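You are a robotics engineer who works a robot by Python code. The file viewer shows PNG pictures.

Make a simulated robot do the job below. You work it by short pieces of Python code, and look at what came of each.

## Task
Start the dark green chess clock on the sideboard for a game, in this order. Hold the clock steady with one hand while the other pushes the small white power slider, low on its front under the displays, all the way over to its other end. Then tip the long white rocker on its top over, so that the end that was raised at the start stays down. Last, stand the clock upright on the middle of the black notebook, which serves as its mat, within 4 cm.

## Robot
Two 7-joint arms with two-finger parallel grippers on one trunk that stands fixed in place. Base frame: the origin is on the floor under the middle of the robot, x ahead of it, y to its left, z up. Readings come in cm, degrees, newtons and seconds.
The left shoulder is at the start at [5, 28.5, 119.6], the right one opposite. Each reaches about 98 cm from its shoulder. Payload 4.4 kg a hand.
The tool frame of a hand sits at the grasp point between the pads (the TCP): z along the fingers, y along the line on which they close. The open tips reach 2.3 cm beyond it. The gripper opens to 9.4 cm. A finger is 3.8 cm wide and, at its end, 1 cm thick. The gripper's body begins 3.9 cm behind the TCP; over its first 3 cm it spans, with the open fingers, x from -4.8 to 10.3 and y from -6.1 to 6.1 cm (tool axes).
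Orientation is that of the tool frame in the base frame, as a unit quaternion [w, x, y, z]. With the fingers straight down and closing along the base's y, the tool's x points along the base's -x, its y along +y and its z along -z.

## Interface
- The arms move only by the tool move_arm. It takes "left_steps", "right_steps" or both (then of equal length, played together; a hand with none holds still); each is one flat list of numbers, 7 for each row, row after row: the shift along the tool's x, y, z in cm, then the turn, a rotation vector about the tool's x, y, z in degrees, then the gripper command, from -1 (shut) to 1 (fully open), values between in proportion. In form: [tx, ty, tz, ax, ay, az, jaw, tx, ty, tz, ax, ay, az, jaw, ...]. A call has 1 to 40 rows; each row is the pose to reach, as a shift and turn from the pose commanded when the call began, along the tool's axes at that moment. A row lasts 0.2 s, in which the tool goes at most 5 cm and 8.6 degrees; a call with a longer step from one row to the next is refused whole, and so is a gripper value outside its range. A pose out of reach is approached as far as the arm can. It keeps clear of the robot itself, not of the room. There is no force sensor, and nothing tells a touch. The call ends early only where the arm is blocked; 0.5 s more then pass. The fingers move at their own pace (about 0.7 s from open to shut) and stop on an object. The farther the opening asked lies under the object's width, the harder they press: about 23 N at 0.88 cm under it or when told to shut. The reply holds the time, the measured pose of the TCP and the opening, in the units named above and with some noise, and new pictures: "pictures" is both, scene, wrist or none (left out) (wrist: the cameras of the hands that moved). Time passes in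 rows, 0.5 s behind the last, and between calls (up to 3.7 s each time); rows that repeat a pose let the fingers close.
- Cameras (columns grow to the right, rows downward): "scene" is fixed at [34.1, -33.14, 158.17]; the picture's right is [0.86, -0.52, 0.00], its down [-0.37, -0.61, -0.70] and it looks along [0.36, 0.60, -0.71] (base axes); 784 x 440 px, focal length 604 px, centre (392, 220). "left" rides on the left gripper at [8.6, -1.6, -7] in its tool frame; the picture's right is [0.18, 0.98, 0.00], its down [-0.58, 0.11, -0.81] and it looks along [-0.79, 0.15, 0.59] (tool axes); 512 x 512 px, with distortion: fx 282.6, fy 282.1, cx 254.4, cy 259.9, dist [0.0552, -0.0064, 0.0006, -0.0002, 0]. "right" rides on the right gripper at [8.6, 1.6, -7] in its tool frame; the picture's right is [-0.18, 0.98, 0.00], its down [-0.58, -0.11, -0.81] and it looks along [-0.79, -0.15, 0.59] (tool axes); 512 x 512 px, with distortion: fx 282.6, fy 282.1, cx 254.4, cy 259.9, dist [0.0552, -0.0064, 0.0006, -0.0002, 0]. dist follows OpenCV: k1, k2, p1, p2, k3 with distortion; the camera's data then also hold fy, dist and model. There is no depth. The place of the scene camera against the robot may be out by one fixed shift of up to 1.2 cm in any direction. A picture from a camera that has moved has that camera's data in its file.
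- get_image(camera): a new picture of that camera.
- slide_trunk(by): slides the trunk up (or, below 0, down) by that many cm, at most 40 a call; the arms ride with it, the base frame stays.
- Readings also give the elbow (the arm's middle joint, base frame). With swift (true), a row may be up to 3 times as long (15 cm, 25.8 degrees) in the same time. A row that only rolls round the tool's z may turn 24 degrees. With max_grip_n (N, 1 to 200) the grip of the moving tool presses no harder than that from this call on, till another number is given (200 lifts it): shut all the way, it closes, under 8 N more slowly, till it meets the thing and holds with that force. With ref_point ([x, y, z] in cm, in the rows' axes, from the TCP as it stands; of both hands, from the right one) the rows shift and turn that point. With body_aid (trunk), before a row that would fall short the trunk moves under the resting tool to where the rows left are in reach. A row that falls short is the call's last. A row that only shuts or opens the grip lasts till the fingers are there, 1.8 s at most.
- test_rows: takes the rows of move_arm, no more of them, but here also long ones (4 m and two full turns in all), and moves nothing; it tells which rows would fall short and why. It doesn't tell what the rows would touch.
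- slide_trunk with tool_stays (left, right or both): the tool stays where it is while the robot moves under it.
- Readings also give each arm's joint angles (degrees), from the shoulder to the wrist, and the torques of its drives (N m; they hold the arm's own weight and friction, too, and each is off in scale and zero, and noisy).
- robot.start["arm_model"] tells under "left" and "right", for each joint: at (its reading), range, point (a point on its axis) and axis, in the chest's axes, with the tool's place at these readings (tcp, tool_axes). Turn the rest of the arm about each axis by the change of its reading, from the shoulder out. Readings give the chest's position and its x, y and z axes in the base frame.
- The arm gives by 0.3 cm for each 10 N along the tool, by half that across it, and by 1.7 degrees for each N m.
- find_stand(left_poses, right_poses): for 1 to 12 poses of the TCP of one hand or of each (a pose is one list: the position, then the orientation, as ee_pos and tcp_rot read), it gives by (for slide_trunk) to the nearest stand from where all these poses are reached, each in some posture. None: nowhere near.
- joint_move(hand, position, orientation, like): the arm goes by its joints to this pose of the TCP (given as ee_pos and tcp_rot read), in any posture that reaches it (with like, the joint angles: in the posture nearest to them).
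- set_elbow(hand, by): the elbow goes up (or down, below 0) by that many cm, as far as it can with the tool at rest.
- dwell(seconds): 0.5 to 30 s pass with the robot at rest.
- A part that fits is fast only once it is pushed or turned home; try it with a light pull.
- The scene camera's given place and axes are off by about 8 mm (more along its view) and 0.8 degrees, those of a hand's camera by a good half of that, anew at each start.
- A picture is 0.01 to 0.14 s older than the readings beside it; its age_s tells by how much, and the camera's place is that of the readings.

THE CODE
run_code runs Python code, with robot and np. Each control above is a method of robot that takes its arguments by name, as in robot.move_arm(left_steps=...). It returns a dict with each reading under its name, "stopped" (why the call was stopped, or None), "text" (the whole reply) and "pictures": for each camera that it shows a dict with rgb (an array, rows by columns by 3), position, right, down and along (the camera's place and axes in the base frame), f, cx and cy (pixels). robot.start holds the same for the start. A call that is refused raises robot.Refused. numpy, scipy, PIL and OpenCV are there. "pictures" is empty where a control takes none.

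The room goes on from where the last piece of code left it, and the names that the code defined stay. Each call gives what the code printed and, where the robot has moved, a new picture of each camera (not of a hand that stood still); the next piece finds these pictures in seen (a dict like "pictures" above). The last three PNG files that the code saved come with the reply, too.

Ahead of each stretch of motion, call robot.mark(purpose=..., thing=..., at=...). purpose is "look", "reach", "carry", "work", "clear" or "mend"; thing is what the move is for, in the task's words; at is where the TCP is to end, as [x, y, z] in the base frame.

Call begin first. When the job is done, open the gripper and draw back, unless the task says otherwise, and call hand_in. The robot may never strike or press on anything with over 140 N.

Request:
begin()

```text
The code runs in /workdir/runs/start0.
clock: 0.0
left_ee_pos: [62.39, 37.02, 113.62]
left_tcp_rot: [0.0, -0.001, 1.0, 0.0]
left_grip_width: 9.38
left_joint angles: [74.9, 48.7, -53.7, 94.0, 80.9, -115.2, 40.2]
left_joint torques: [29.73, 4.42, 11.81, 1.68, 0.26, -0.39, -0.02]
left_elbow: [33.43, 58.88, 113.09]
right_ee_pos: [68.88, -13.9, 119.82]
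right_tcp_rot: [0.0, 0.001, 1.0, 0.001]
right_grip_width: 9.39
right_joint angles: [90.8, 21.3, -67.2, 74.8, -95.6, 112.4, -127.5]
right_joint torques: [31.75, 2.02, 10.24, -0.25, -0.16, 0.13, 0.24]
right_elbow: [44.89, -42.05, 121.07]
trunk travel left (down, up): [-27.5, 28.8]
chest position: [-0.02, 0.22, 119.57]
chest axes: [[1.0, 0.0, 0.0], [0.0, 1.0, 0.0], [0.0, 0.0, 1.0]]
at 0 s; pictures: scene, right, left
```

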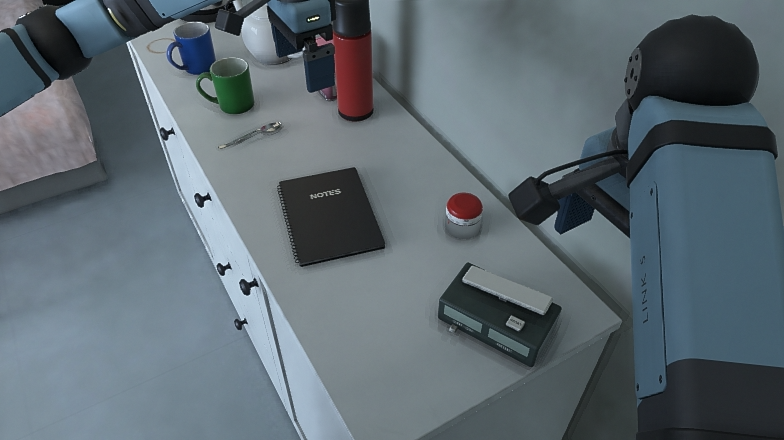

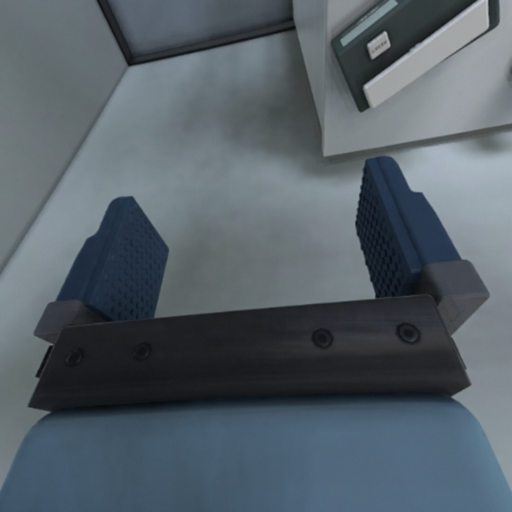

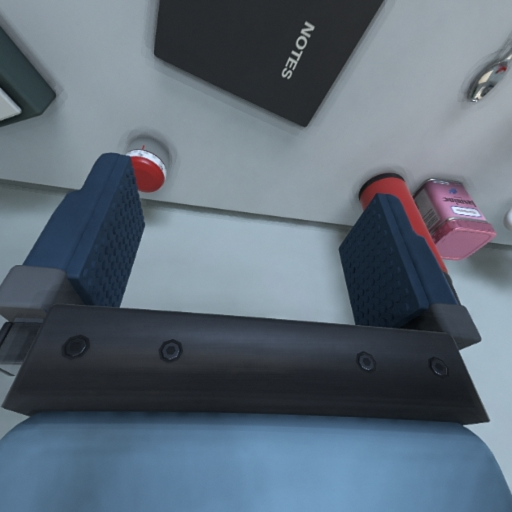

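```python
from PIL import Image
import cv2, json
S=robot.start
print(S.keys())
for k,v in S.items():
    if k not in('pictures','text'): print(k,v)
for k,p in S['pictures'].items():
    print(k,{a:b for a,b in p.items() if a!='rgb'})
def crop(rgb,box,s,name):
    im=Image.fromarray(rgb).crop(box); im=im.resize((im.width*s,im.height*s),Image.BICUBIC); im.save(name)
crop(S['pictures']['scene']['rgb'],(420,245,580,380),7,'a.png')
crop(S['pictures']['right']['rgb'],(300,0,512,170),5,'b.png')
```

```text
dict_keys(['stopped', 'text', 'clock', 'left_ee_pos', 'left_tcp_rot', 'left_grip_width', 'left_joint angles', 'left_joint torques', 'left_elbow', 'right_ee_pos', 'right_tcp_rot', 'right_grip_width', 'right_joint angles', 'right_joint torques', 'right_elbow', 'trunk travel left (down, up)', 'chest position', 'chest axes', 'pictures', 'arm_model'])
stopped None
clock 0.0
left_ee_pos [62.39, 37.02, 113.62]
left_tcp_rot [0.0, -0.001, 1.0, 0.0]
left_grip_width 9.38
left_joint angles [74.9, 48.7, -53.7, 94.0, 80.9, -115.2, 40.2]
left_joint torques [29.73, 4.42, 11.81, 1.68, 0.26, -0.39, -0.02]
left_elbow [33.43, 58.88, 113.09]
right_ee_pos [68.88, -13.9, 119.82]
right_tcp_rot [0.0, 0.001, 1.0, 0.001]
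right_grip_width 9.39
right_joint angles [90.8, 21.3, -67.2, 74.8, -95.6, 112.4, -127.5]
right_joint torques [31.75, 2.02, 10.24, -0.25, -0.16, 0.13, 0.24]
right_elbow [44.89, -42.05, 121.07]
trunk travel left (down, up) [-27.5, 28.8]
chest position [-0.02, 0.22, 119.57]
chest axes [[1.0, 0.0, 0.0], [0.0, 1.0, 0.0], [0.0, 0.0, 1.0]]
arm_model {'left': {'at': [74.9, 48.66, -53.68, 93.96, 80.93, -115.17, 40.16], 'range': [[-66.0, 170.0], [-23.0, 147.0], [-147.0, 147.0], [2.0, 144.0], [-164.0, 164.0], [-115.0, 115.0], [-172.0, 172.0]], 'point': [[5.0, 20.94, 0.0], [5.0, 28.5, 0.0], [13.03, 37.96, -2.17], [33.26, 58.97, -6.4], [43.5, 52.94, -1.24], [62.34, 37.09, 10.32], [62.33, 37.08, 4.82]], 'axis': [[0.0, -1.0, 0.0], [0.2605, 0.0, 0.9655], [-0.6377, -0.7509, 0.172], [0.2194, -0.3912, -0.8938], [-0.6926, 0.5828, -0.4251], [-0.644, -0.7651, 0.0004], [0.0004, 0.0002, 1.0]], 'slides': [False, False, False, False, False, False, False], 'tcp': [62.33, 37.08, -5.88], 'tool_axes': [[-1.0, -0.0013, 0.0004], [-0.0013, 1.0, -0.0002], [-0.0004, -0.0002, -1.0]]}, 'right': {'at': [90.84, 21.34, -67.22, 74.79, -95.62, 112.4, -127.47], 'range': [[-66.0, 170.0], [-23.0, 147.0], [-147.0, 147.0], [2.0, 144.0], [-164.0, 164.0], [-115.0, 115.0], [-172.0, 172.0]], 'point': [[5.0, -20.94, 0.0], [5.0, -28.5, 0.0], [16.74, -33.08, 0.17], [44.78, -42.06, 1.36], [53.6, -33.83, 6.07], [68.91, -13.89, 16.45], [68.91, -13.89, 10.95]], 'axis': [[0.0, -1.0, 0.0], [0.0146, 0.0, -0.9999], [0.9314, -0.3638, 0.0136], [-0.1544, -0.3607, 0.9198], [0.5626, 0.7332, 0.3819], [-0.7932, 0.609, -0.0007], [0.0011, 0.0002, -1.0]], 'slides': [False, False, False, False, False, False, False], 'tcp': [68.92, -13.88, 0.25], 'tool_axes': [[-1.0, 0.0009, -0.0011], [0.0009, 1.0, 0.0002], [0.0011, 0.0002, -1.0]]}}
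scene {'position': array([ 34.1 , -33.14, 158.17]), 'right': array([ 0.8556, -0.5176,  0.    ]), 'down': array([-0.3681, -0.6086, -0.703 ]), 'along': array([ 0.3638,  0.6015, -0.7112]), 'f': 604.4, 'cx': 392.0, 'cy': 220.0, 'age_s': 0.029}
right {'position': array([ 60.48, -12.39, 127.  ]), 'right': array([0.1847, 0.9828, 0.001 ]), 'down': array([ 0.5793, -0.1097,  0.8077]), 'along': array([ 0.7939, -0.1486, -0.5897]), 'f': 282.6, 'cx': 254.4, 'cy': 259.9, 'fy': 282.1, 'dist': array([ 0.0552, -0.0064,  0.0006, -0.0002,  0.    ]), 'model': 'radial', 'age_s': 0.033}
left {'position': array([ 53.73,  35.58, 120.82]), 'right': array([-0.1854,  0.9827, -0.0015]), 'down': array([0.5825, 0.1111, 0.8053]), 'along': array([ 0.7915,  0.1484, -0.5929]), 'f': 282.6, 'cx': 254.4, 'cy': 259.9, 'fy': 282.1, 'dist': array([ 0.0552, -0.0064,  0.0006, -0.0002,  0.    ]), 'model': 'radial', 'age_s': 0.027}
at 0 s; pictures: a.png, b.png
```

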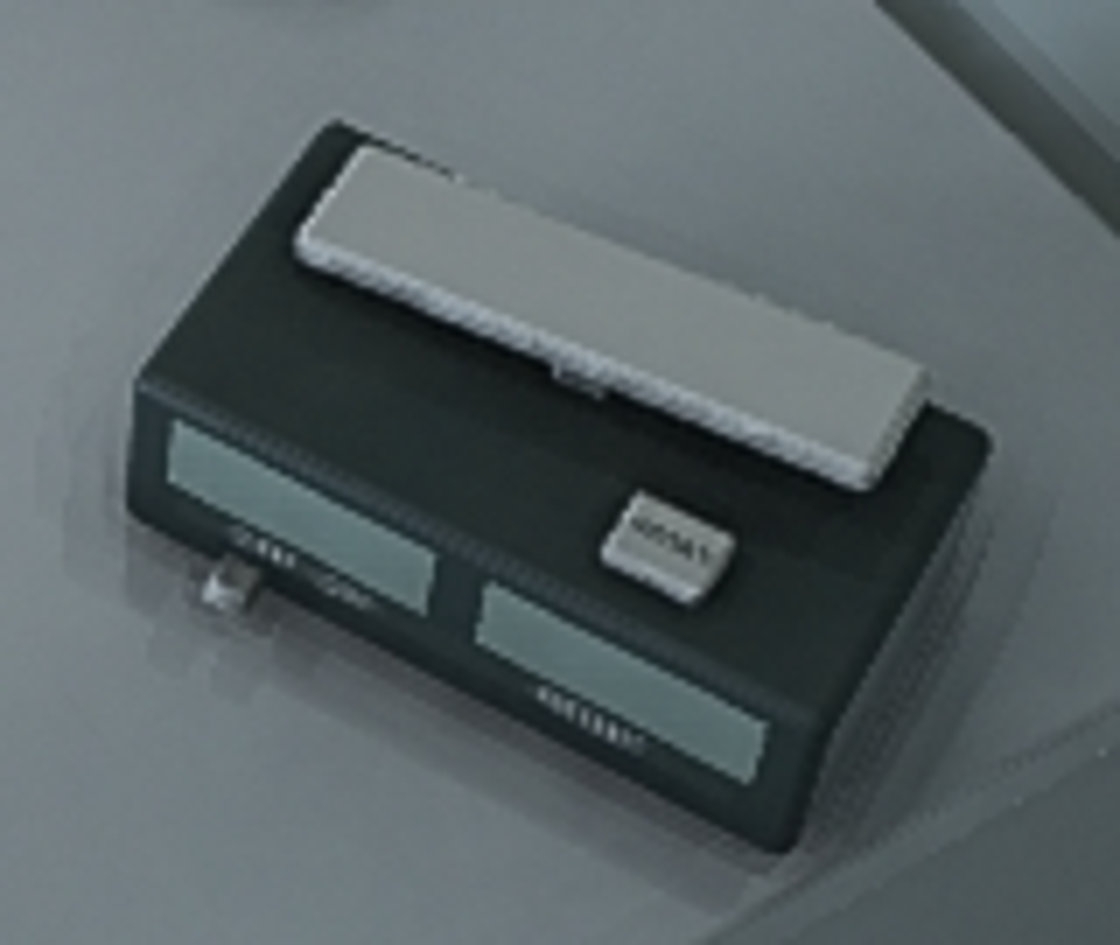

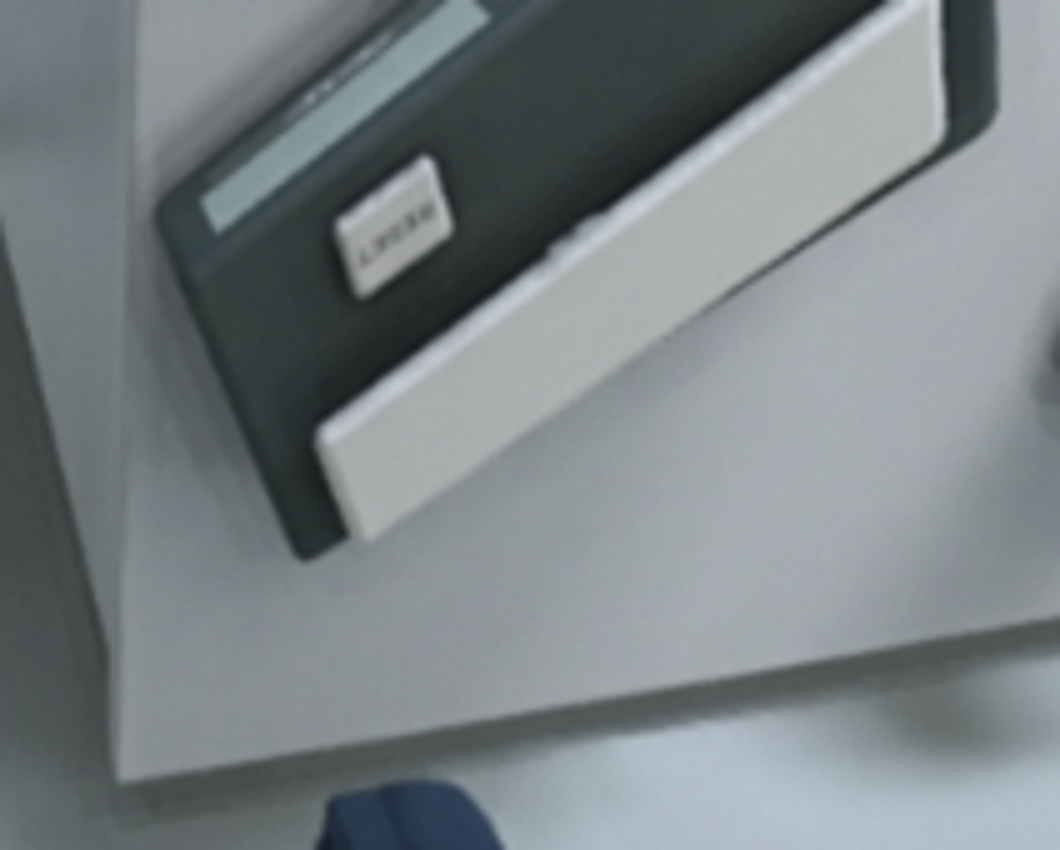

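```python
from scipy.spatial.transform import Rotation as Rot
from scipy.optimize import least_squares
np.set_printoptions(precision=2,suppress=True,linewidth=150)
def Rm(p): return np.array([p['right'],p['down'],p['along']],float)
def ray(p,uv):
    K=np.array([[p['f'],0,p['cx']],[0,p.get('fy',p['f']),p['cy']],[0,0,1]])
    n=cv2.undistortPoints(np.array([[uv]],float),K,p.get('dist',np.zeros(5)))[0,0]
    d=Rm(p).T@np.array([n[0],n[1],1]); return np.array(p['position'],float),d/np.linalg.norm(d)
def proj(p,X):
    X=np.atleast_2d(X); c=(X-p['position'])@Rm(p).T
    x=c[:,0]/c[:,2]; y=c[:,1]/c[:,2]
    k=p.get('dist',np.zeros(5)); r2=x*x+y*y
    f=1+k[0]*r2+k[1]*r2**2+k[4]*r2**3
    xd=x*f+2*k[2]*x*y+k[3]*(r2+2*x*x); yd=y*f+k[2]*(r2+2*y*y)+2*k[3]*x*y
    return np.c_[p['f']*xd+p['cx'],p.get('fy',p['f'])*yd+p['cy']]
def tri(*obs):
    A=np.zeros((3,3));b=np.zeros(3);rs=[]
    for p,uv in obs:
        o,d=ray(p,uv);M=np.eye(3)-np.outer(d,d);A+=M;b+=M@o;rs.append((o,M))
    X=np.linalg.solve(A,b); return X,[round(float(np.linalg.norm(M@(X-o))),2) for o,M in rs]
def onz(p,uv,z):
    o,d=ray(p,uv); return o+d*(z-o[2])/d[2]
P0=S['pictures']; sc,r0,l0=P0['scene'],P0['right'],P0['left']
A=lambda x,y:(420+x/7-.5+0,245+y/7-.5)
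B=lambda x,y:(300+x/5-.5,y/5-.5)
print('table corner',tri((sc,(621.5,321)),(r0,B(118,780))))
print('clock back right top',tri((sc,A(993,435)),(r0,B(302,563))))
print('clock back left top',tri((sc,A(333,117)),(r0,B(1000,115))))
print('clock front right top',tri((sc,A(828,718)),(r0,B(192,275))))
print('clock front right bot',tri((sc,A(790,858)),(r0,B(155,208))))
print('rocker FR',tri((sc,A(872,470)),(r0,B(322,440))))
print('rocker BR',tri((sc,A(926,368)),(r0,B(365,542))))
print('rocker BL',tri((sc,A(365,143)),(r0,B(945,138))))
print('reset',tri((sc,A(672,540)),(r0,B(398,232))))
print('notebook BL',tri((sc,(355,167.5)),(l0,(305.5,126))))
print('notebook BR',tri((sc,(385,246)),(l0,(154,55))))
print('jar top',tri((sc,(464,205)),(l0,(143,173))))
crop(sc['rgb'],(260,150,500,290),5,'a.png')
crop(l0['rgb'],(0,0,400,220),3,'b.png')
```

```text
table corner (array([90.09, -6.23, 84.64]), [0.28, 0.28])
clock back right top (array([80.69, -2.39, 90.19]), [0.47, 0.47])
clock back left top (array([77.01, 13.85, 84.91]), [0.73, 0.73])
clock front right top (array([74.71, -5.  , 88.12]), [0.5, 0.5])
clock front right bot (array([75.11, -4.94, 82.56]), [0.58, 0.58])
rocker FR (array([77.14, -2.57, 91.63]), [0.52, 0.52])
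rocker BR (array([79.27, -1.52, 92.29]), [0.52, 0.52])
rocker BL (array([77.01, 12.62, 85.29]), [0.74, 0.74])
reset (array([74.77, -0.4 , 88.17]), [0.63, 0.63])
notebook BL (array([73.39, 46.31, 82.66]), [0.52, 0.52])
notebook BR (array([68.73, 26.58, 81.98]), [0.1, 0.1])
jar top (array([82.97, 24.37, 85.92]), [0.49, 0.49])
at 0 s; pictures: a.png, b.png
```

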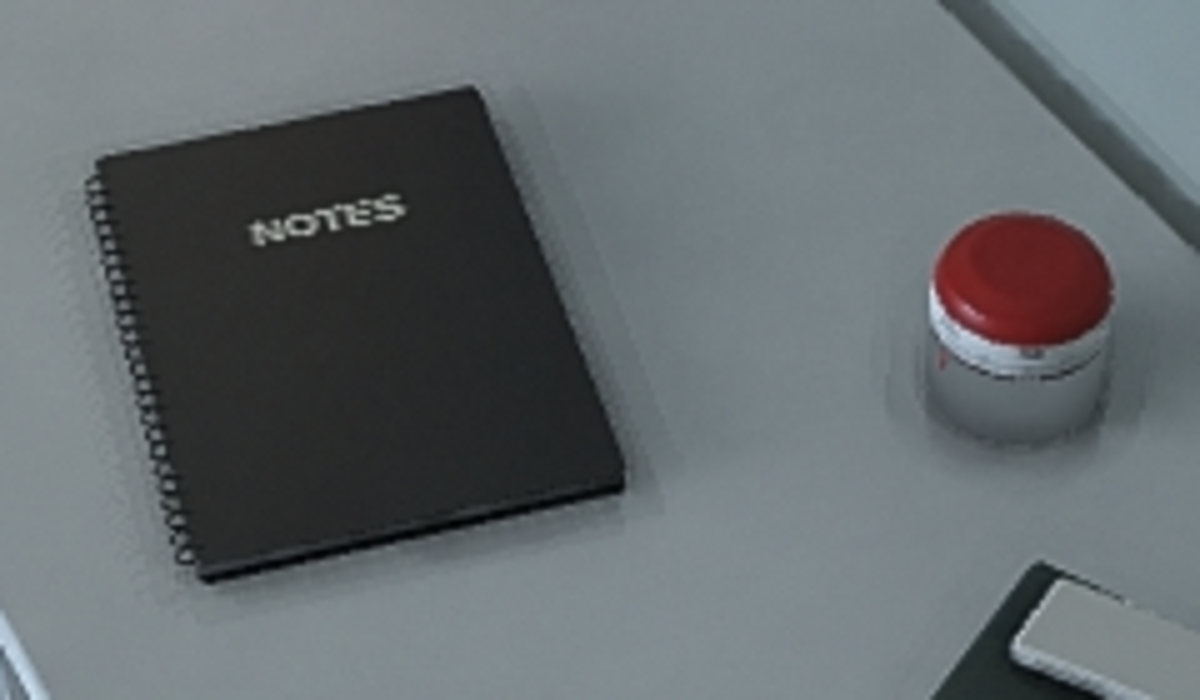

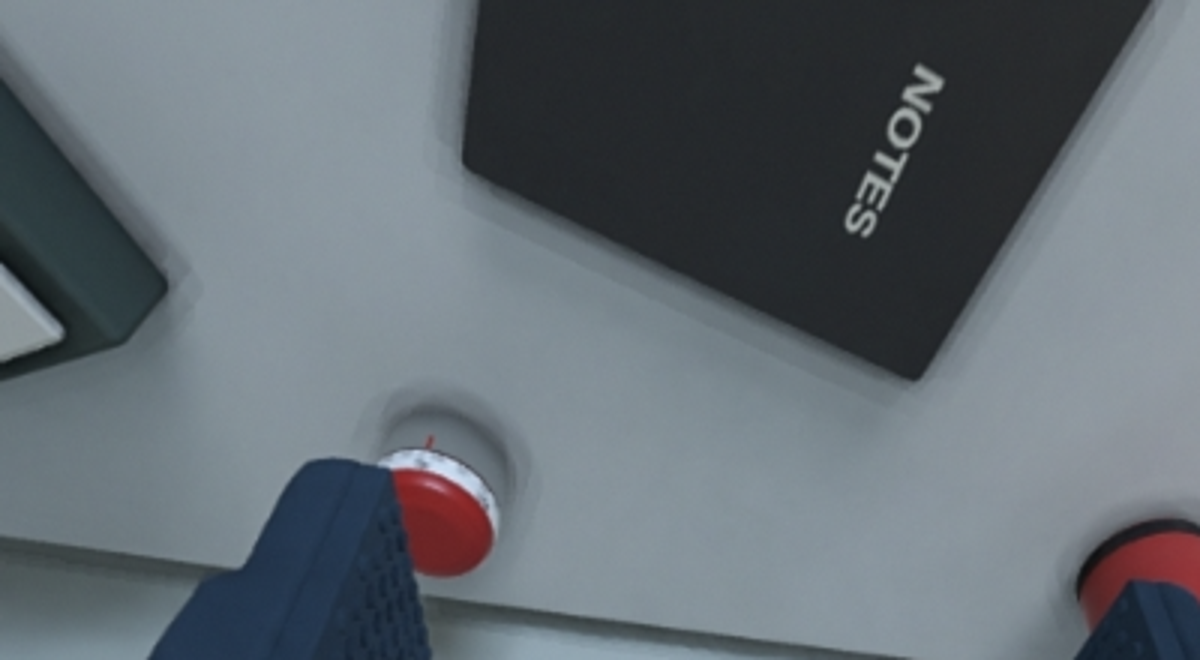

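```python
C=lambda x,y:(x/3-.5,y/3-.5)
N=lambda x,y:(260+x/5-.5,150+y/5-.5)
print('clock BL top',tri((sc,A(333,117)),(l0,C(126,345))), tri((r0,B(1000,115)),(l0,C(126,345))))
print('rocker BL',tri((sc,A(365,143)),(l0,C(66,338))), tri((r0,B(945,138)),(l0,C(66,338))))
print('notes N',tri((sc,N(253,235)),(l0,C(932,72))))
print('nb BL',tri((sc,N(476,86)),(l0,C(918,380))))
print('nb BR',tri((sc,N(625,470)),(l0,C(464,165))))
for z in (80,81,82):
    print(z,'nb',[onz(sc,N(*q),z+1) for q in [(98,160),(476,86),(625,470),(200,568)]])
    print('  table corner',onz(sc,(621.5,321),z),onz(r0,B(118,780),z))
    print('  clock bot FL FR',onz(sc,A(126,515),z),onz(sc,A(790,858),z),onz(r0,B(155,208),z),'BL',onz(l0,C(168,288),z))
    print('  edges',onz(sc,(355,439),z),onz(sc,(130,42),z),onz(sc,(420,439),z),onz(sc,(374,78),z))
```

```text
clock BL top (array([76.17, 13.86, 86.11]), [0.14, 0.14]) (array([76.99, 13.06, 84.78]), [0.11, 0.11])
rocker BL (array([75.82, 12.32, 86.98]), [0.15, 0.15]) (array([76.7 , 11.47, 85.72]), [0.21, 0.21])
notes N (array([62.52, 42.94, 83.34]), [0.25, 0.25])
nb BL (array([73.29, 46.24, 82.95]), [0.54, 0.54])
nb BR (array([68.6 , 26.7 , 82.47]), [0.21, 0.21])
80 nb [array([60.44, 52.2 , 81.  ]), array([74.93, 48.54, 81.  ]), array([69.51, 27.91, 81.  ]), array([55.04, 31.46, 81.  ])]
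  table corner [93.26 -4.53 80.  ] [93.7  -5.58 80.  ]
  clock bot FL FR [69.   10.79 80.  ] [76.   -3.62 80.  ] [76.43 -4.91 80.  ] BL [76.79 12.91 80.  ]
  edges [48.51  0.26 80.  ] [ 49.81 122.7   80.  ] [55.96 -4.25 80.  ] [94.91 75.65 80.  ]
81 nb [array([60.09, 51.09, 82.  ]), array([74.4 , 47.48, 82.  ]), array([69.05, 27.12, 82.  ]), array([54.77, 30.62, 82.  ])]
  table corner [92.51 -4.9  81.  ] [93.   -5.73 81.  ]
  clock bot FL FR [68.56 10.23 81.  ] [75.47 -4.   81.  ] [76.09 -5.06 81.  ] BL [76.23 13.47 81.  ]
  edges [48.32 -0.17 81.  ] [ 49.61 120.71  81.  ] [55.68 -4.62 81.  ] [94.14 74.26 81.  ]
82 nb [array([59.75, 49.99, 83.  ]), array([73.87, 46.42, 83.  ]), array([68.59, 26.33, 83.  ]), array([54.5 , 29.79, 83.  ])]
  table corner [91.75 -5.27 82.  ] [92.29 -5.87 82.  ]
  clock bot FL FR [68.11  9.67 82.  ] [74.93 -4.37 82.  ] [75.75 -5.22 82.  ] BL [75.66 14.02 82.  ]
  edges [48.14 -0.6  82.  ] [ 49.41 118.71  82.  ] [55.4  -4.99 82.  ] [93.36 72.86 82.  ]
at 0 s; pictures: none, as the robot has not moved
```

```python
crop(r0['rgb'],(330,140,512,350),5,'a.png')
crop(r0['rgb'],(20,180,200,360),5,'b.png')
ims=[robot.get_image(camera='scene') for i in range(8)]
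print(ims[0].keys())
avg=np.mean([i['pictures']['scene']['rgb'].astype(float) for i in ims],0)
def gam(a,g=0.6): return (255*(np.clip(a,0,255)/255)**g).astype(np.uint8)
crop(gam(avg),(430,290,510,360),14,'c.png')
```

```text
dict_keys(['stopped', 'text', 'taken', 'pictures'])
at 0 s; pictures: a.png, b.png, c.png
```

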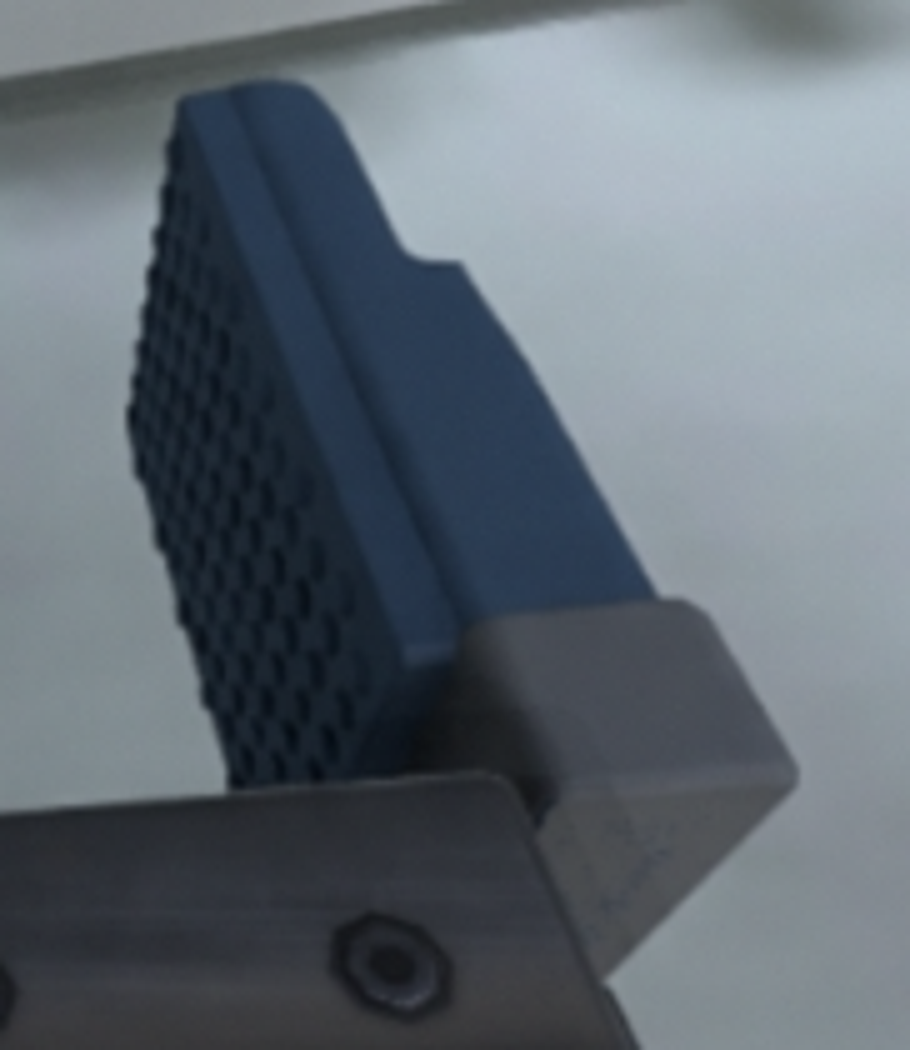

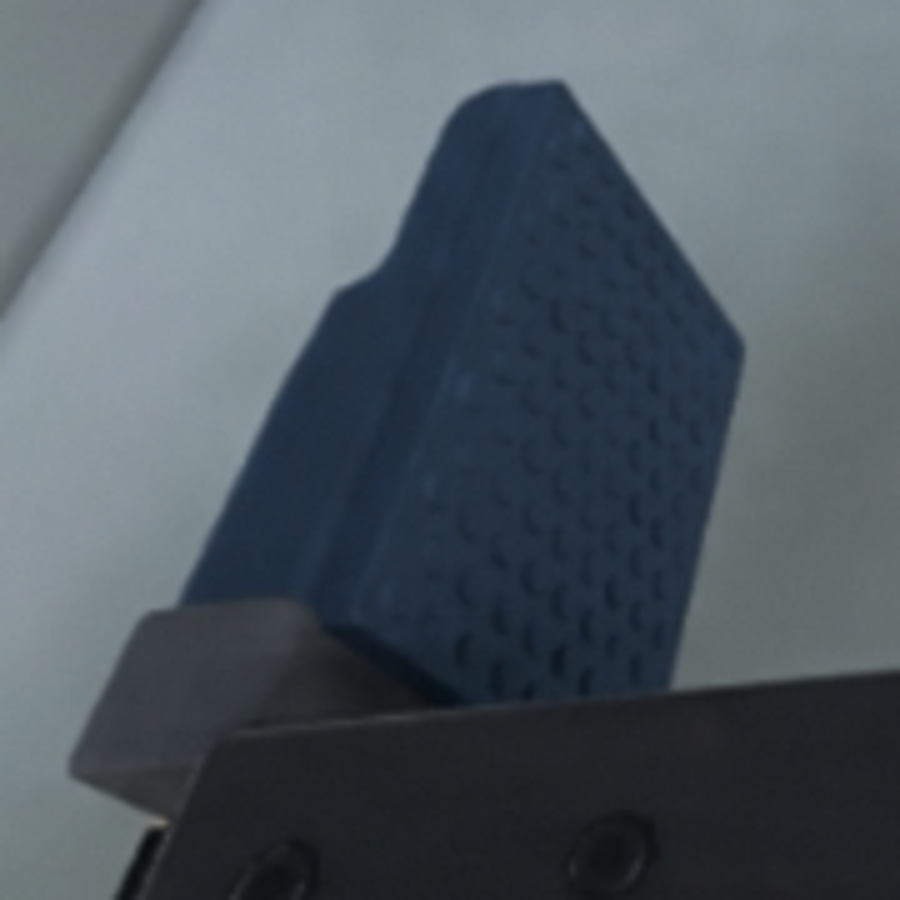

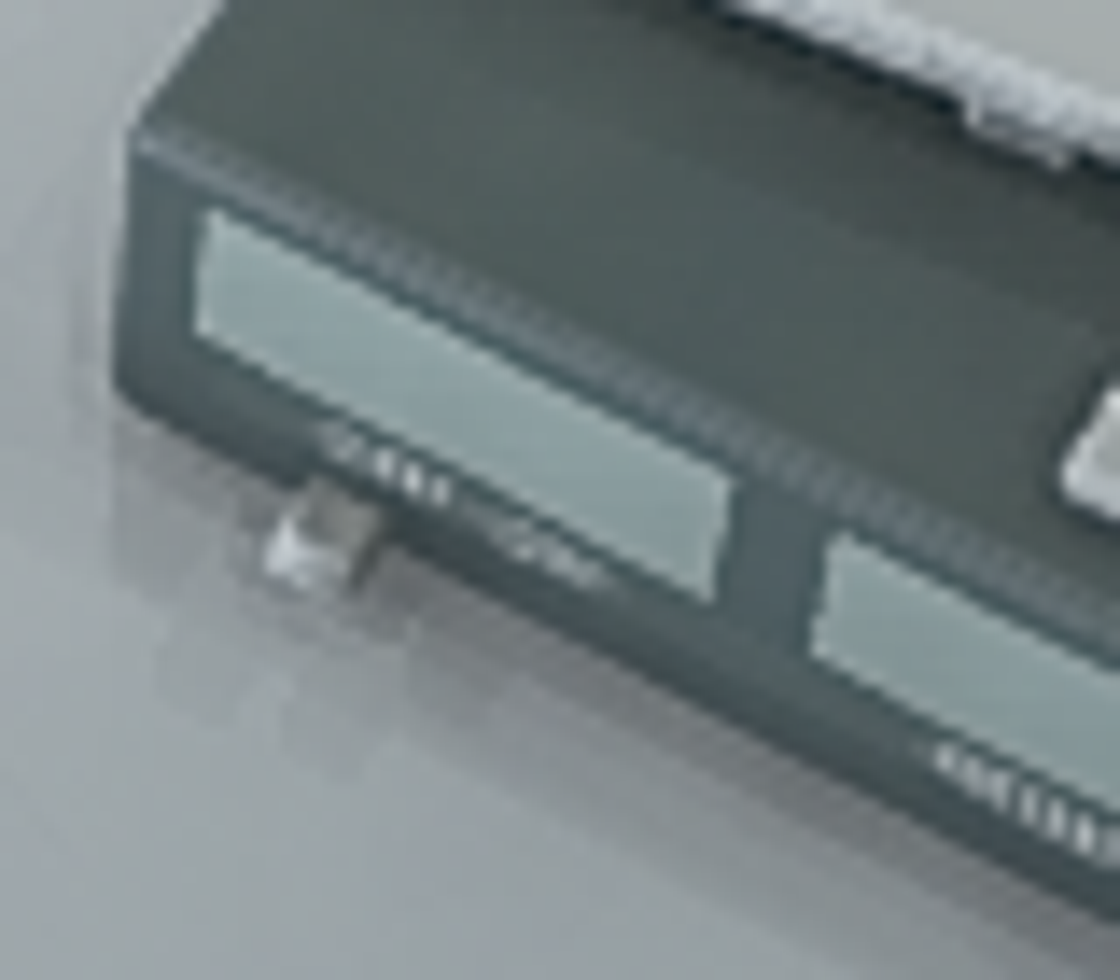

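```python
def q2R(q): return Rot.from_quat([q[1],q[2],q[3],q[0]]).as_matrix()
def R2q(R):
    q=Rot.from_matrix(R).as_quat(); return [float(q[3]),float(q[0]),float(q[1]),float(q[2])]
Rt=q2R(S['right_tcp_rot']); pt=np.array(S['right_ee_pos'])
def tplane(uv,ax,val):
    o,d=ray(r0,uv); o=Rt.T@(o-pt); d=Rt.T@d
    return o+d*(val-o[ax])/d[ax]
F1=lambda x,y:(330+x/5-.5,140+y/5-.5); F2=lambda x,y:(20+x/5-.5,180+y/5-.5)
print('pad+',[tplane(F1(*q),1,4.7) for q in[(180,100),(128,420),(403,655)]])
print('pad-',[tplane(F2(*q),1,-4.7) for q in[(562,82),(745,345),(350,620)]])
print('side',[tplane(F1(*q),0,1.9) for q in[(180,100),(300,85),(335,125),(405,250),(460,263),(525,365),(655,597),(700,605),(797,775),(403,655)]])

def pert(p,e):
    q=dict(p); R=Rm(p)@Rot.from_rotvec(np.radians(e[3:6])).as_matrix().T
    q['right'],q['down'],q['along']=R; q['position']=np.array(p['position'])+e[:3]; return q
def clk(x):
    cx,cy,zt,yaw=x[:4]; a=np.radians(yaw)
    U=np.array([np.sin(a),-np.cos(a),0]);V=np.array([np.cos(a),np.sin(a),0])
    return lambda u,v,z:np.array([cx,cy,zt])+u*U+v*V+np.array([0,0,z])
def res(x,pr=False):
    W=clk(x); L,D,H,sl=x[4:8]; rl,rv0,rv1,rz,rt=x[8:13]
    s=pert(sc,x[13:19]);r=pert(r0,x[19:25]);l=pert(l0,x[25:31]); zt=x[2]
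    ob=[(s,A(333,117),W(-L/2,D/2,H)),(s,A(995,435),W(L/2,D/2,H)),(s,A(828,722),W(L/2,-D/2+sl,H)),(s,A(133,383),W(-L/2,-D/2+sl,H)),
        (s,A(124,517),W(-L/2,-D/2,0)),(s,A(792,862),W(L/2,-D/2,0)),
        (r,B(302,565),W(L/2,D/2,H)),(r,B(1002,120),W(-L/2,D/2,H)),(r,B(192,275),W(L/2,-D/2+sl,H)),(r,B(153,208),W(L/2,-D/2,0)),
        (l,C(126,346),W(-L/2,D/2,H)),(l,C(170,288),W(-L/2,D/2,0)),
        (s,A(872,470),W(rl,rv0,rz+rt)),(s,A(927,367),W(rl,rv1,rz+rt)),(s,A(365,141),W(-rl,rv1,rz-rt)),(s,A(296,238),W(-rl,rv0,rz-rt)),
        (r,B(322,440),W(rl,rv0,rz+rt)),(r,B(365,544),W(rl,rv1,rz+rt)),(r,B(946,140),W(-rl,rv1,rz-rt)),(l,C(64,340),W(-rl,rv1,rz-rt))]
    tc=np.array([x[31],x[32],zt]); ob+=[(s,(621.5,321),tc),(r,B(118,780),tc)]
    nx,ny,na,nl,nw,nh=x[33:39]; Wn=clk([nx,ny,zt,na])
    ob+=[(s,N(97,160),Wn(-nl/2,-nw/2,nh)),(s,N(477,85),Wn(-nl/2,nw/2,nh)),(s,N(626,473),Wn(nl/2,nw/2,nh)),(s,N(200,568),Wn(nl/2,-nw/2,nh)),(s,N(204,586),Wn(nl/2,-nw/2,0)),
         (l,C(918,382),Wn(-nl/2,nw/2,nh)),(l,C(462,165),Wn(nl/2,nw/2,nh))]
    e=[(proj(p,X)[0]-uv)/0.7 for p,uv,X in ob]
    if pr: print(np.array(e).T)
    return np.r_[np.ravel(e),x[13:16]/0.6,x[16:19]/0.5,x[19:22]/0.3,x[22:25]/0.3,x[25:28]/0.3,x[28:31]/0.3]
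x0=np.r_[76,5,81,26,16,8,5,0,6.5,1,4,6.5,.5,np.zeros(18),92,-5,64,39,-14,21,15,1]
f=least_squares(res,x0); x=f.x; res(x,True)
sd=np.sqrt(np.diag(np.linalg.inv(f.jac.T@f.jac)))
print(x[:13],sd[:13]);print(x[13:31].reshape(3,6));print(x[31:],sd[31:])
X0=x.copy()
```

```text
pad+ [array([0.6 , 4.7 , 3.13]), array([-3.34,  4.7 ,  3.2 ]), array([ 0.74,  4.7 , -2.49])]
pad- [array([ 1.73, -4.7 ,  1.59]), array([-1.67, -4.7 ,  1.57]), array([ 1.77, -4.7 , -3.2 ])]
side [array([1.9 , 4.17, 1.41]), array([1.9 , 4.92, 1.36]), array([1.9 , 5.01, 0.89]), array([ 1.9 ,  5.07, -0.35]), array([ 1.9 ,  5.31, -0.53]), array([ 1.9 ,  5.37, -1.39]), array([ 1.9 ,  5.4 , -2.99]), array([ 1.9 ,  5.56, -3.06]), array([ 1.9 ,  5.56, -3.99]), array([ 1.9 ,  4.22, -3.19])]
[[-0.57 -0.36 -0.23  0.93  0.2  -1.29  1.4   0.4  -1.68  0.78 -0.19  1.53  0.14  1.5   0.67  0.61  0.37 -0.38 -0.18 -0.65 -0.16 -0.68 -0.1  -1.17
  -0.21  0.2  -0.22 -0.16 -0.36]
 [ 0.29 -0.82  1.36 -0.89 -0.79 -0.74 -0.26  0.01  0.77 -0.9  -0.84 -0.48  0.86  0.12  0.65  0.28  0.31  0.23 -0.12  0.38 -0.61 -0.2   0.14  0.73
   0.17  0.08 -0.68  0.8   0.2 ]]
[76.22  4.49 80.05 26.25 15.85  8.7   4.94 -0.    6.54  0.14  3.36  6.59  0.66] [0.31 0.26 0.48 0.32 0.14 0.14 0.16 0.12 0.06 0.11 0.08 0.17 0.07]
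[[ 0.59 -0.67 -0.28 -0.32  0.1   0.49]
 [-0.29  0.11  0.16  0.21  0.3   0.17]
 [ 0.14  0.05 -0.09  0.43 -0.09 -0.35]]
[ 93.07  -5.29  64.51  38.57 -13.87  21.14  14.74   0.79] [0.45 0.3  0.31 0.37 0.31 0.24 0.16 0.18]
at 0 s; pictures: none, as the robot has not moved
```

```python
crop(gam(l0['rgb']),(0,140,180,340),5,'a.png')
crop(gam(l0['rgb']),(320,180,500,360),5,'b.png')
crop(gam(r0['rgb']),(330,140,512,350),5,'c.png')
```

```text
at 0 s; pictures: a.png, b.png, c.png
```

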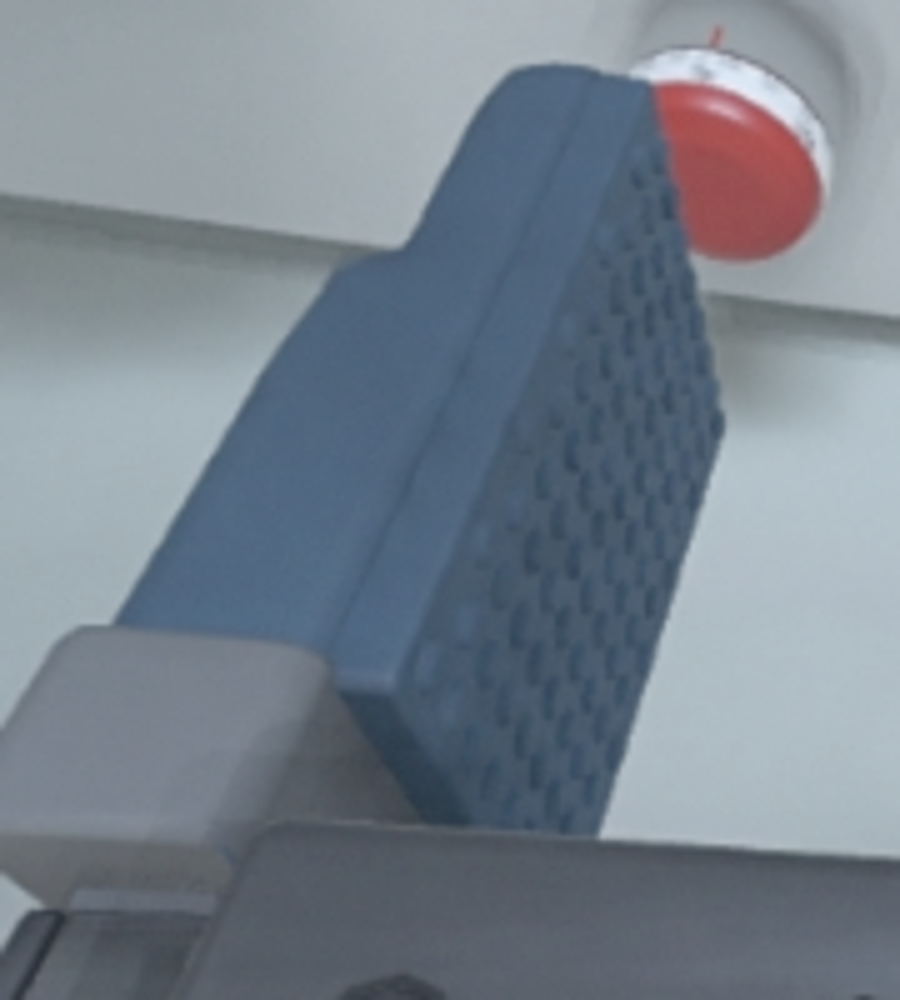

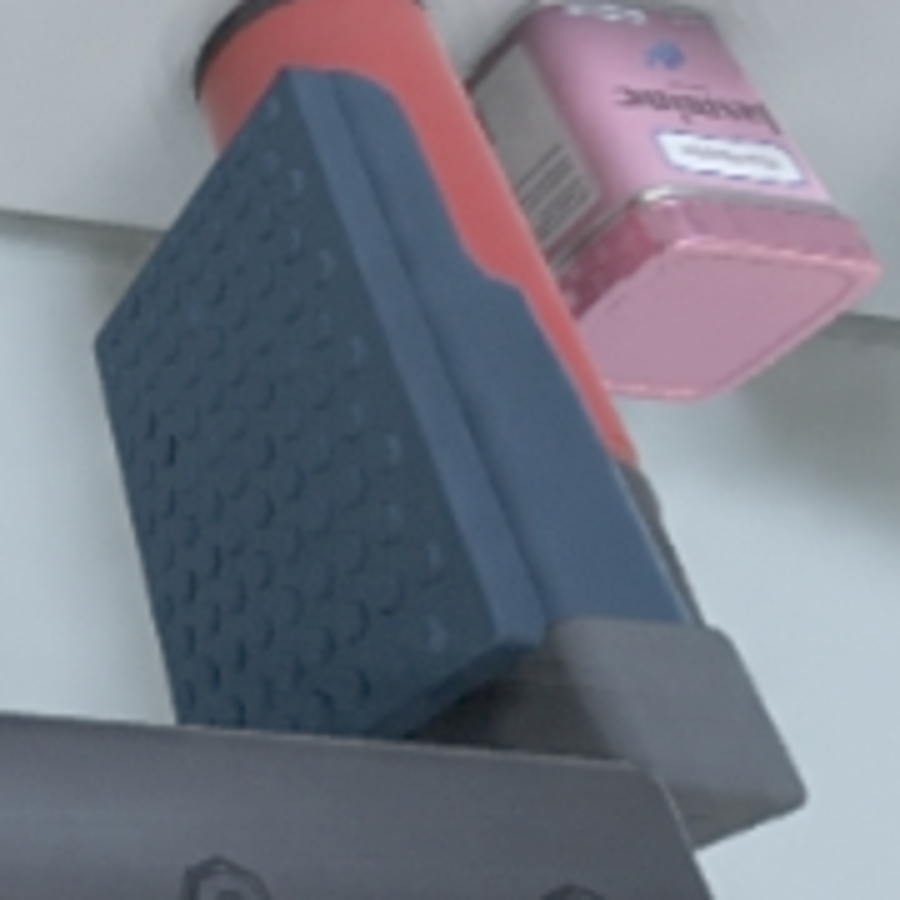

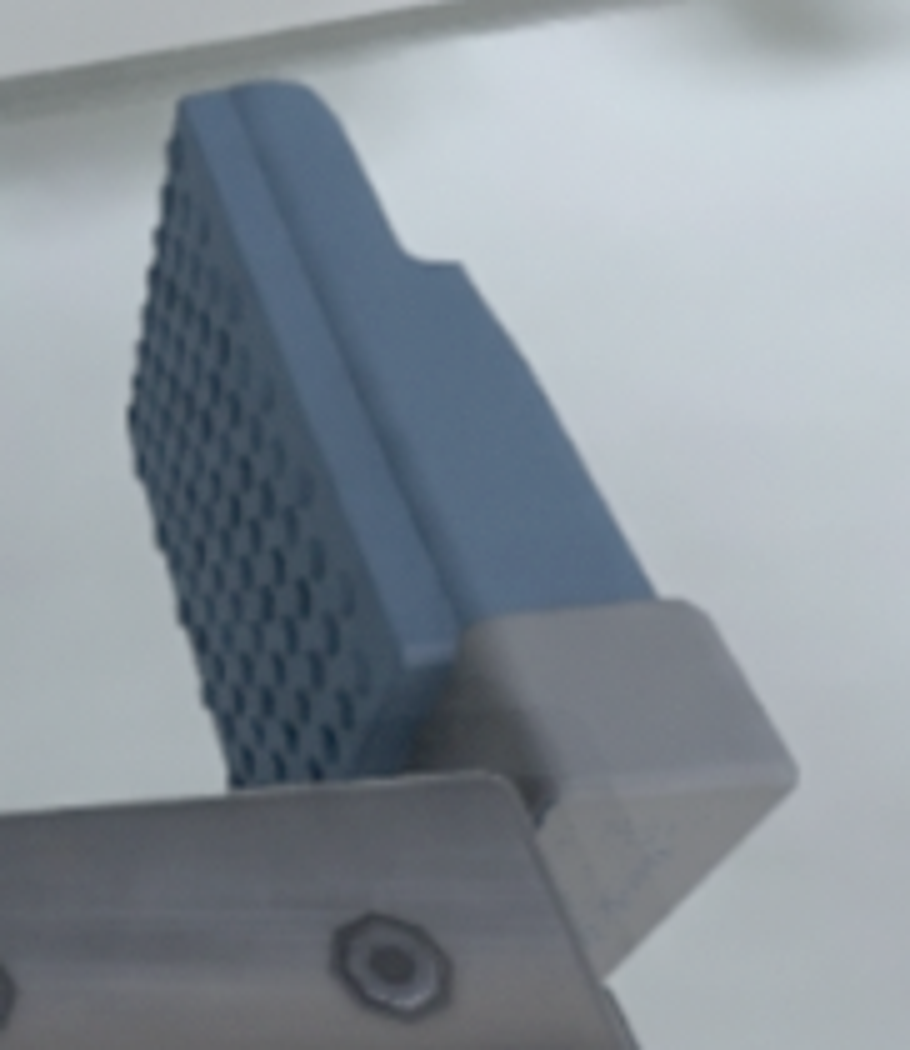

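```python
for h in('left','right'):
    for i in range(3):
        g=robot.get_image(camera=h); p=g['pictures'][h]; print(h,p['position'],np.round(p['along']*100,2),np.round(p['right']*100,2))
print(g['text'])
def nominal(h):
    s=1 if h=='right' else -1
    M=np.array([[-0.184*s,0.983,0],[-0.581,-0.109*s,-0.807],[-0.793,-0.149*s,0.591]])
    u_,_,vt=np.linalg.svd(M); M=u_@vt
    return dict(position=np.array([8.6,1.6*s,-7.0]),right=M[0],down=M[1],along=M[2],f=282.6,fy=282.1,cx=254.4,cy=259.9,dist=r0['dist'])
G1=lambda x,y:(x/5-.5,140+y/5-.5); G2=lambda x,y:(320+x/5-.5,180+y/5-.5)
pads={'right':[(F1(178,98),1,1,0),(F1(127,420),-1,1,0),(F1(402,662),1,1,1),(F2(562,80),1,-1,0),(F2(746,345),-1,-1,0),(F2(350,622),1,-1,1)],
      'left':[(G1(652,82),1,-1,0),(G1(724,425),-1,-1,0),(G1(395,692),1,-1,1),(G2(283,67),1,1,0),(G2(95,348),-1,1,0),(G2(497,643),1,1,1)]}
def padres(e,h,g):
    c=pert(nominal(h),e); hw,zt,zb,yy,xo=g
    return np.ravel([proj(c,np.array([sx*hw+xo,sy*yy,zb if b else zt]))[0]-uv for uv,sx,sy,b in pads[h]])/0.5
def rr(x):
    return np.r_[padres(x[:6],'right',x[12:]),padres(x[6:12],'left',x[12:]),x[0:3]/.3,x[3:6]/.3,x[6:9]/.3,x[9:12]/.3,(x[12]-1.9)/.1,(x[13]-2.3)/.1,(x[15]-4.72)/.05,x[16]/.3]
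f=least_squares(rr,np.r_[np.zeros(12),1.9,2.3,-2.5,4.7,0]); print(f.x, f.fun[:24])
print(np.sqrt(np.diag(np.linalg.inv(f.jac.T@f.jac))))
```

```text
left [ 53.73  35.58 120.82] [ 79.15  14.84 -59.29] [-18.54  98.27  -0.15]
left [ 53.73  35.58 120.82] [ 79.15  14.84 -59.29] [-18.54  98.27  -0.15]
left [ 53.73  35.58 120.82] [ 79.15  14.84 -59.29] [-18.54  98.27  -0.15]
right [ 60.48 -12.39 127.  ] [ 79.39 -14.86 -58.97] [18.47 98.28  0.1 ]
right [ 60.48 -12.39 127.  ] [ 79.39 -14.86 -58.97] [18.47 98.28  0.1 ]
right [ 60.48 -12.39 127.  ] [ 79.39 -14.86 -58.97] [18.47 98.28  0.1 ]
taken
[ 0.15  0.23 -0.1  -0.22  0.14  0.05 -0.08  0.09  0.3  -0.07 -0.27  0.21  1.8   2.28 -2.83  4.73 -0.06] [-0.05 -1.28  0.6   1.99 -0.31  0.11 -0.67 -0.02 -0.44 -0.83  0.79  0.17  1.    0.32 -0.27  0.69 -0.55 -0.66 -0.62  1.4  -0.68 -2.24  0.85  0.28]
[0.18 0.04 0.12 0.12 0.18 0.15 0.18 0.04 0.12 0.11 0.18 0.14 0.02 0.09 0.1  0.04 0.18]
at 0 s; pictures: none, as the robot has not moved
```

```python
ME={'right':f.x[:6].copy(),'left':f.x[6:12].copy()}; GP=f.x[12:].copy()
def mount(h,e=None): return pert(nominal(h),ME[h] if e is None else e)
def handcam(h,p,R,e=None):
    c=mount(h,e); q=dict(c); q['position']=np.array(p)+R@c['position']
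    for k in('right','down','along'): q[k]=R@c[k]
    return q
def bp(c,uv,ax,val):
    o,d=ray(c,uv); return o+d*(val-o[ax])/d[ax]
c=mount('right')
print('rail front edge',[bp(c,q,2,-3.9) for q in[(63,327),(433,295)]])
for xx in(2.5,3,3.5,4): print('rail back edge',xx,[bp(c,q,0,xx) for q in[(63,327),(433,295),(28,406),(471,385)]])
print('body',[bp(c,q,0,4.8) for q in[(50,413),(452,397),(250,403),(0,490),(511,490)]])
print('side',[bp(c,F1(*q),0,1.75) for q in[(180,100),(240,85),(300,85),(335,125),(405,250),(460,263),(525,365),(655,597),(700,605),(797,775),(403,655)]])
def boxpts(x0,x1,y0,y1,z0,z1): return np.array([[a,b,c] for a in(x0,x1) for b in(y0,y1) for c in(z0,z1)],float)
EDG=[(0,1),(2,3),(4,5),(6,7),(0,2),(1,3),(4,6),(5,7),(0,4),(1,5),(2,6),(3,7)]
def gboxes(h,w):
    s=1 if h=='right' else -1
    return [(-1.9,1.9,w/2,w/2+1,0.3,2.3),(-1.9,1.9,-w/2-1,-w/2,0.3,2.3),(-1.9,1.9,w/2,w/2+1.45,-3.9,.3),(-1.9,1.9,-w/2-1.45,-w/2,-3.9,.3),
            (-3,3,-5.2,5.2,-6.3,-3.9),(-4.8,4.8,-4.8,4.8,-20,-5.8),(6.8,10.8,1.6*s-2,1.6*s+2,-10,-5.5),(4,9.5,1.6*s-2,1.6*s+2,-14,-8)]
def draw(im,cam,pts,box,s,col):
    uv=(proj(cam,pts)+.5-np.array(box[:2]))*s
    for a,b in EDG: cv2.line(im,tuple(np.round(uv[a]).astype(int).tolist()),tuple(np.round(uv[b]).astype(int).tolist()),col,1,cv2.LINE_AA)
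def big(rgb,box,s,g=0.7):
    im=Image.fromarray(gam(rgb,g)).crop(box); return np.array(im.resize((im.width*s,im.height*s),Image.BICUBIC))
scc=pert(sc,X0[13:19])
for h,box,s,nm in(('right',(490,0,784,260),4,'a.png'),('left',(190,0,390,110),6,'b.png')):
    im=big(avg,box,s); R=q2R(S[h+'_tcp_rot']); p=np.array(S[h+'_ee_pos'])
    for b in gboxes(h,9.4): draw(im,scc,boxpts(*b)@R.T+p,box,s,(255,255,0))
    Image.fromarray(im).save(nm)
```

```text
rail front edge [array([ 2.47, -4.59, -3.9 ]), array([ 2.42,  4.73, -3.9 ])]
rail back edge 2.5 [array([ 2.5 , -4.56, -3.92]), array([ 2.5 ,  4.69, -3.94]), array([ 2.5 , -4.55, -5.79]), array([ 2.5 ,  4.65, -5.78])]
rail back edge 3 [array([ 3.  , -4.05, -4.17]), array([ 3.  ,  4.46, -4.19]), array([ 3.  , -4.04, -5.89]), array([ 3.  ,  4.42, -5.89])]
rail back edge 3.5 [array([ 3.5 , -3.53, -4.43]), array([ 3.5 ,  4.23, -4.45]), array([ 3.5 , -3.53, -6.  ]), array([ 3.5 ,  4.19, -5.99])]
rail back edge 4 [array([ 4.  , -3.02, -4.68]), array([ 4. ,  4. , -4.7]), array([ 4.  , -3.02, -6.1 ]), array([ 4.  ,  3.97, -6.1 ])]
body [array([ 4.8 , -1.81, -6.38]), array([ 4.8 ,  3.37, -6.39]), array([ 4.8 ,  1.03, -6.4 ]), array([ 4.8 , -2.06, -7.17]), array([ 4.8 ,  3.54, -7.17])]
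side [array([1.75, 4.73, 2.2 ]), array([1.75, 5.16, 2.25]), array([1.75, 5.54, 2.14]), array([1.75, 5.64, 1.63]), array([1.75, 5.69, 0.28]), array([1.75, 5.95, 0.09]), array([ 1.75,  6.01, -0.85]), array([ 1.75,  6.02, -2.58]), array([ 1.75,  6.2 , -2.66]), array([ 1.75,  6.19, -3.66]), array([ 1.75,  4.75, -2.79])]
at 0 s; pictures: a.png, b.png
```

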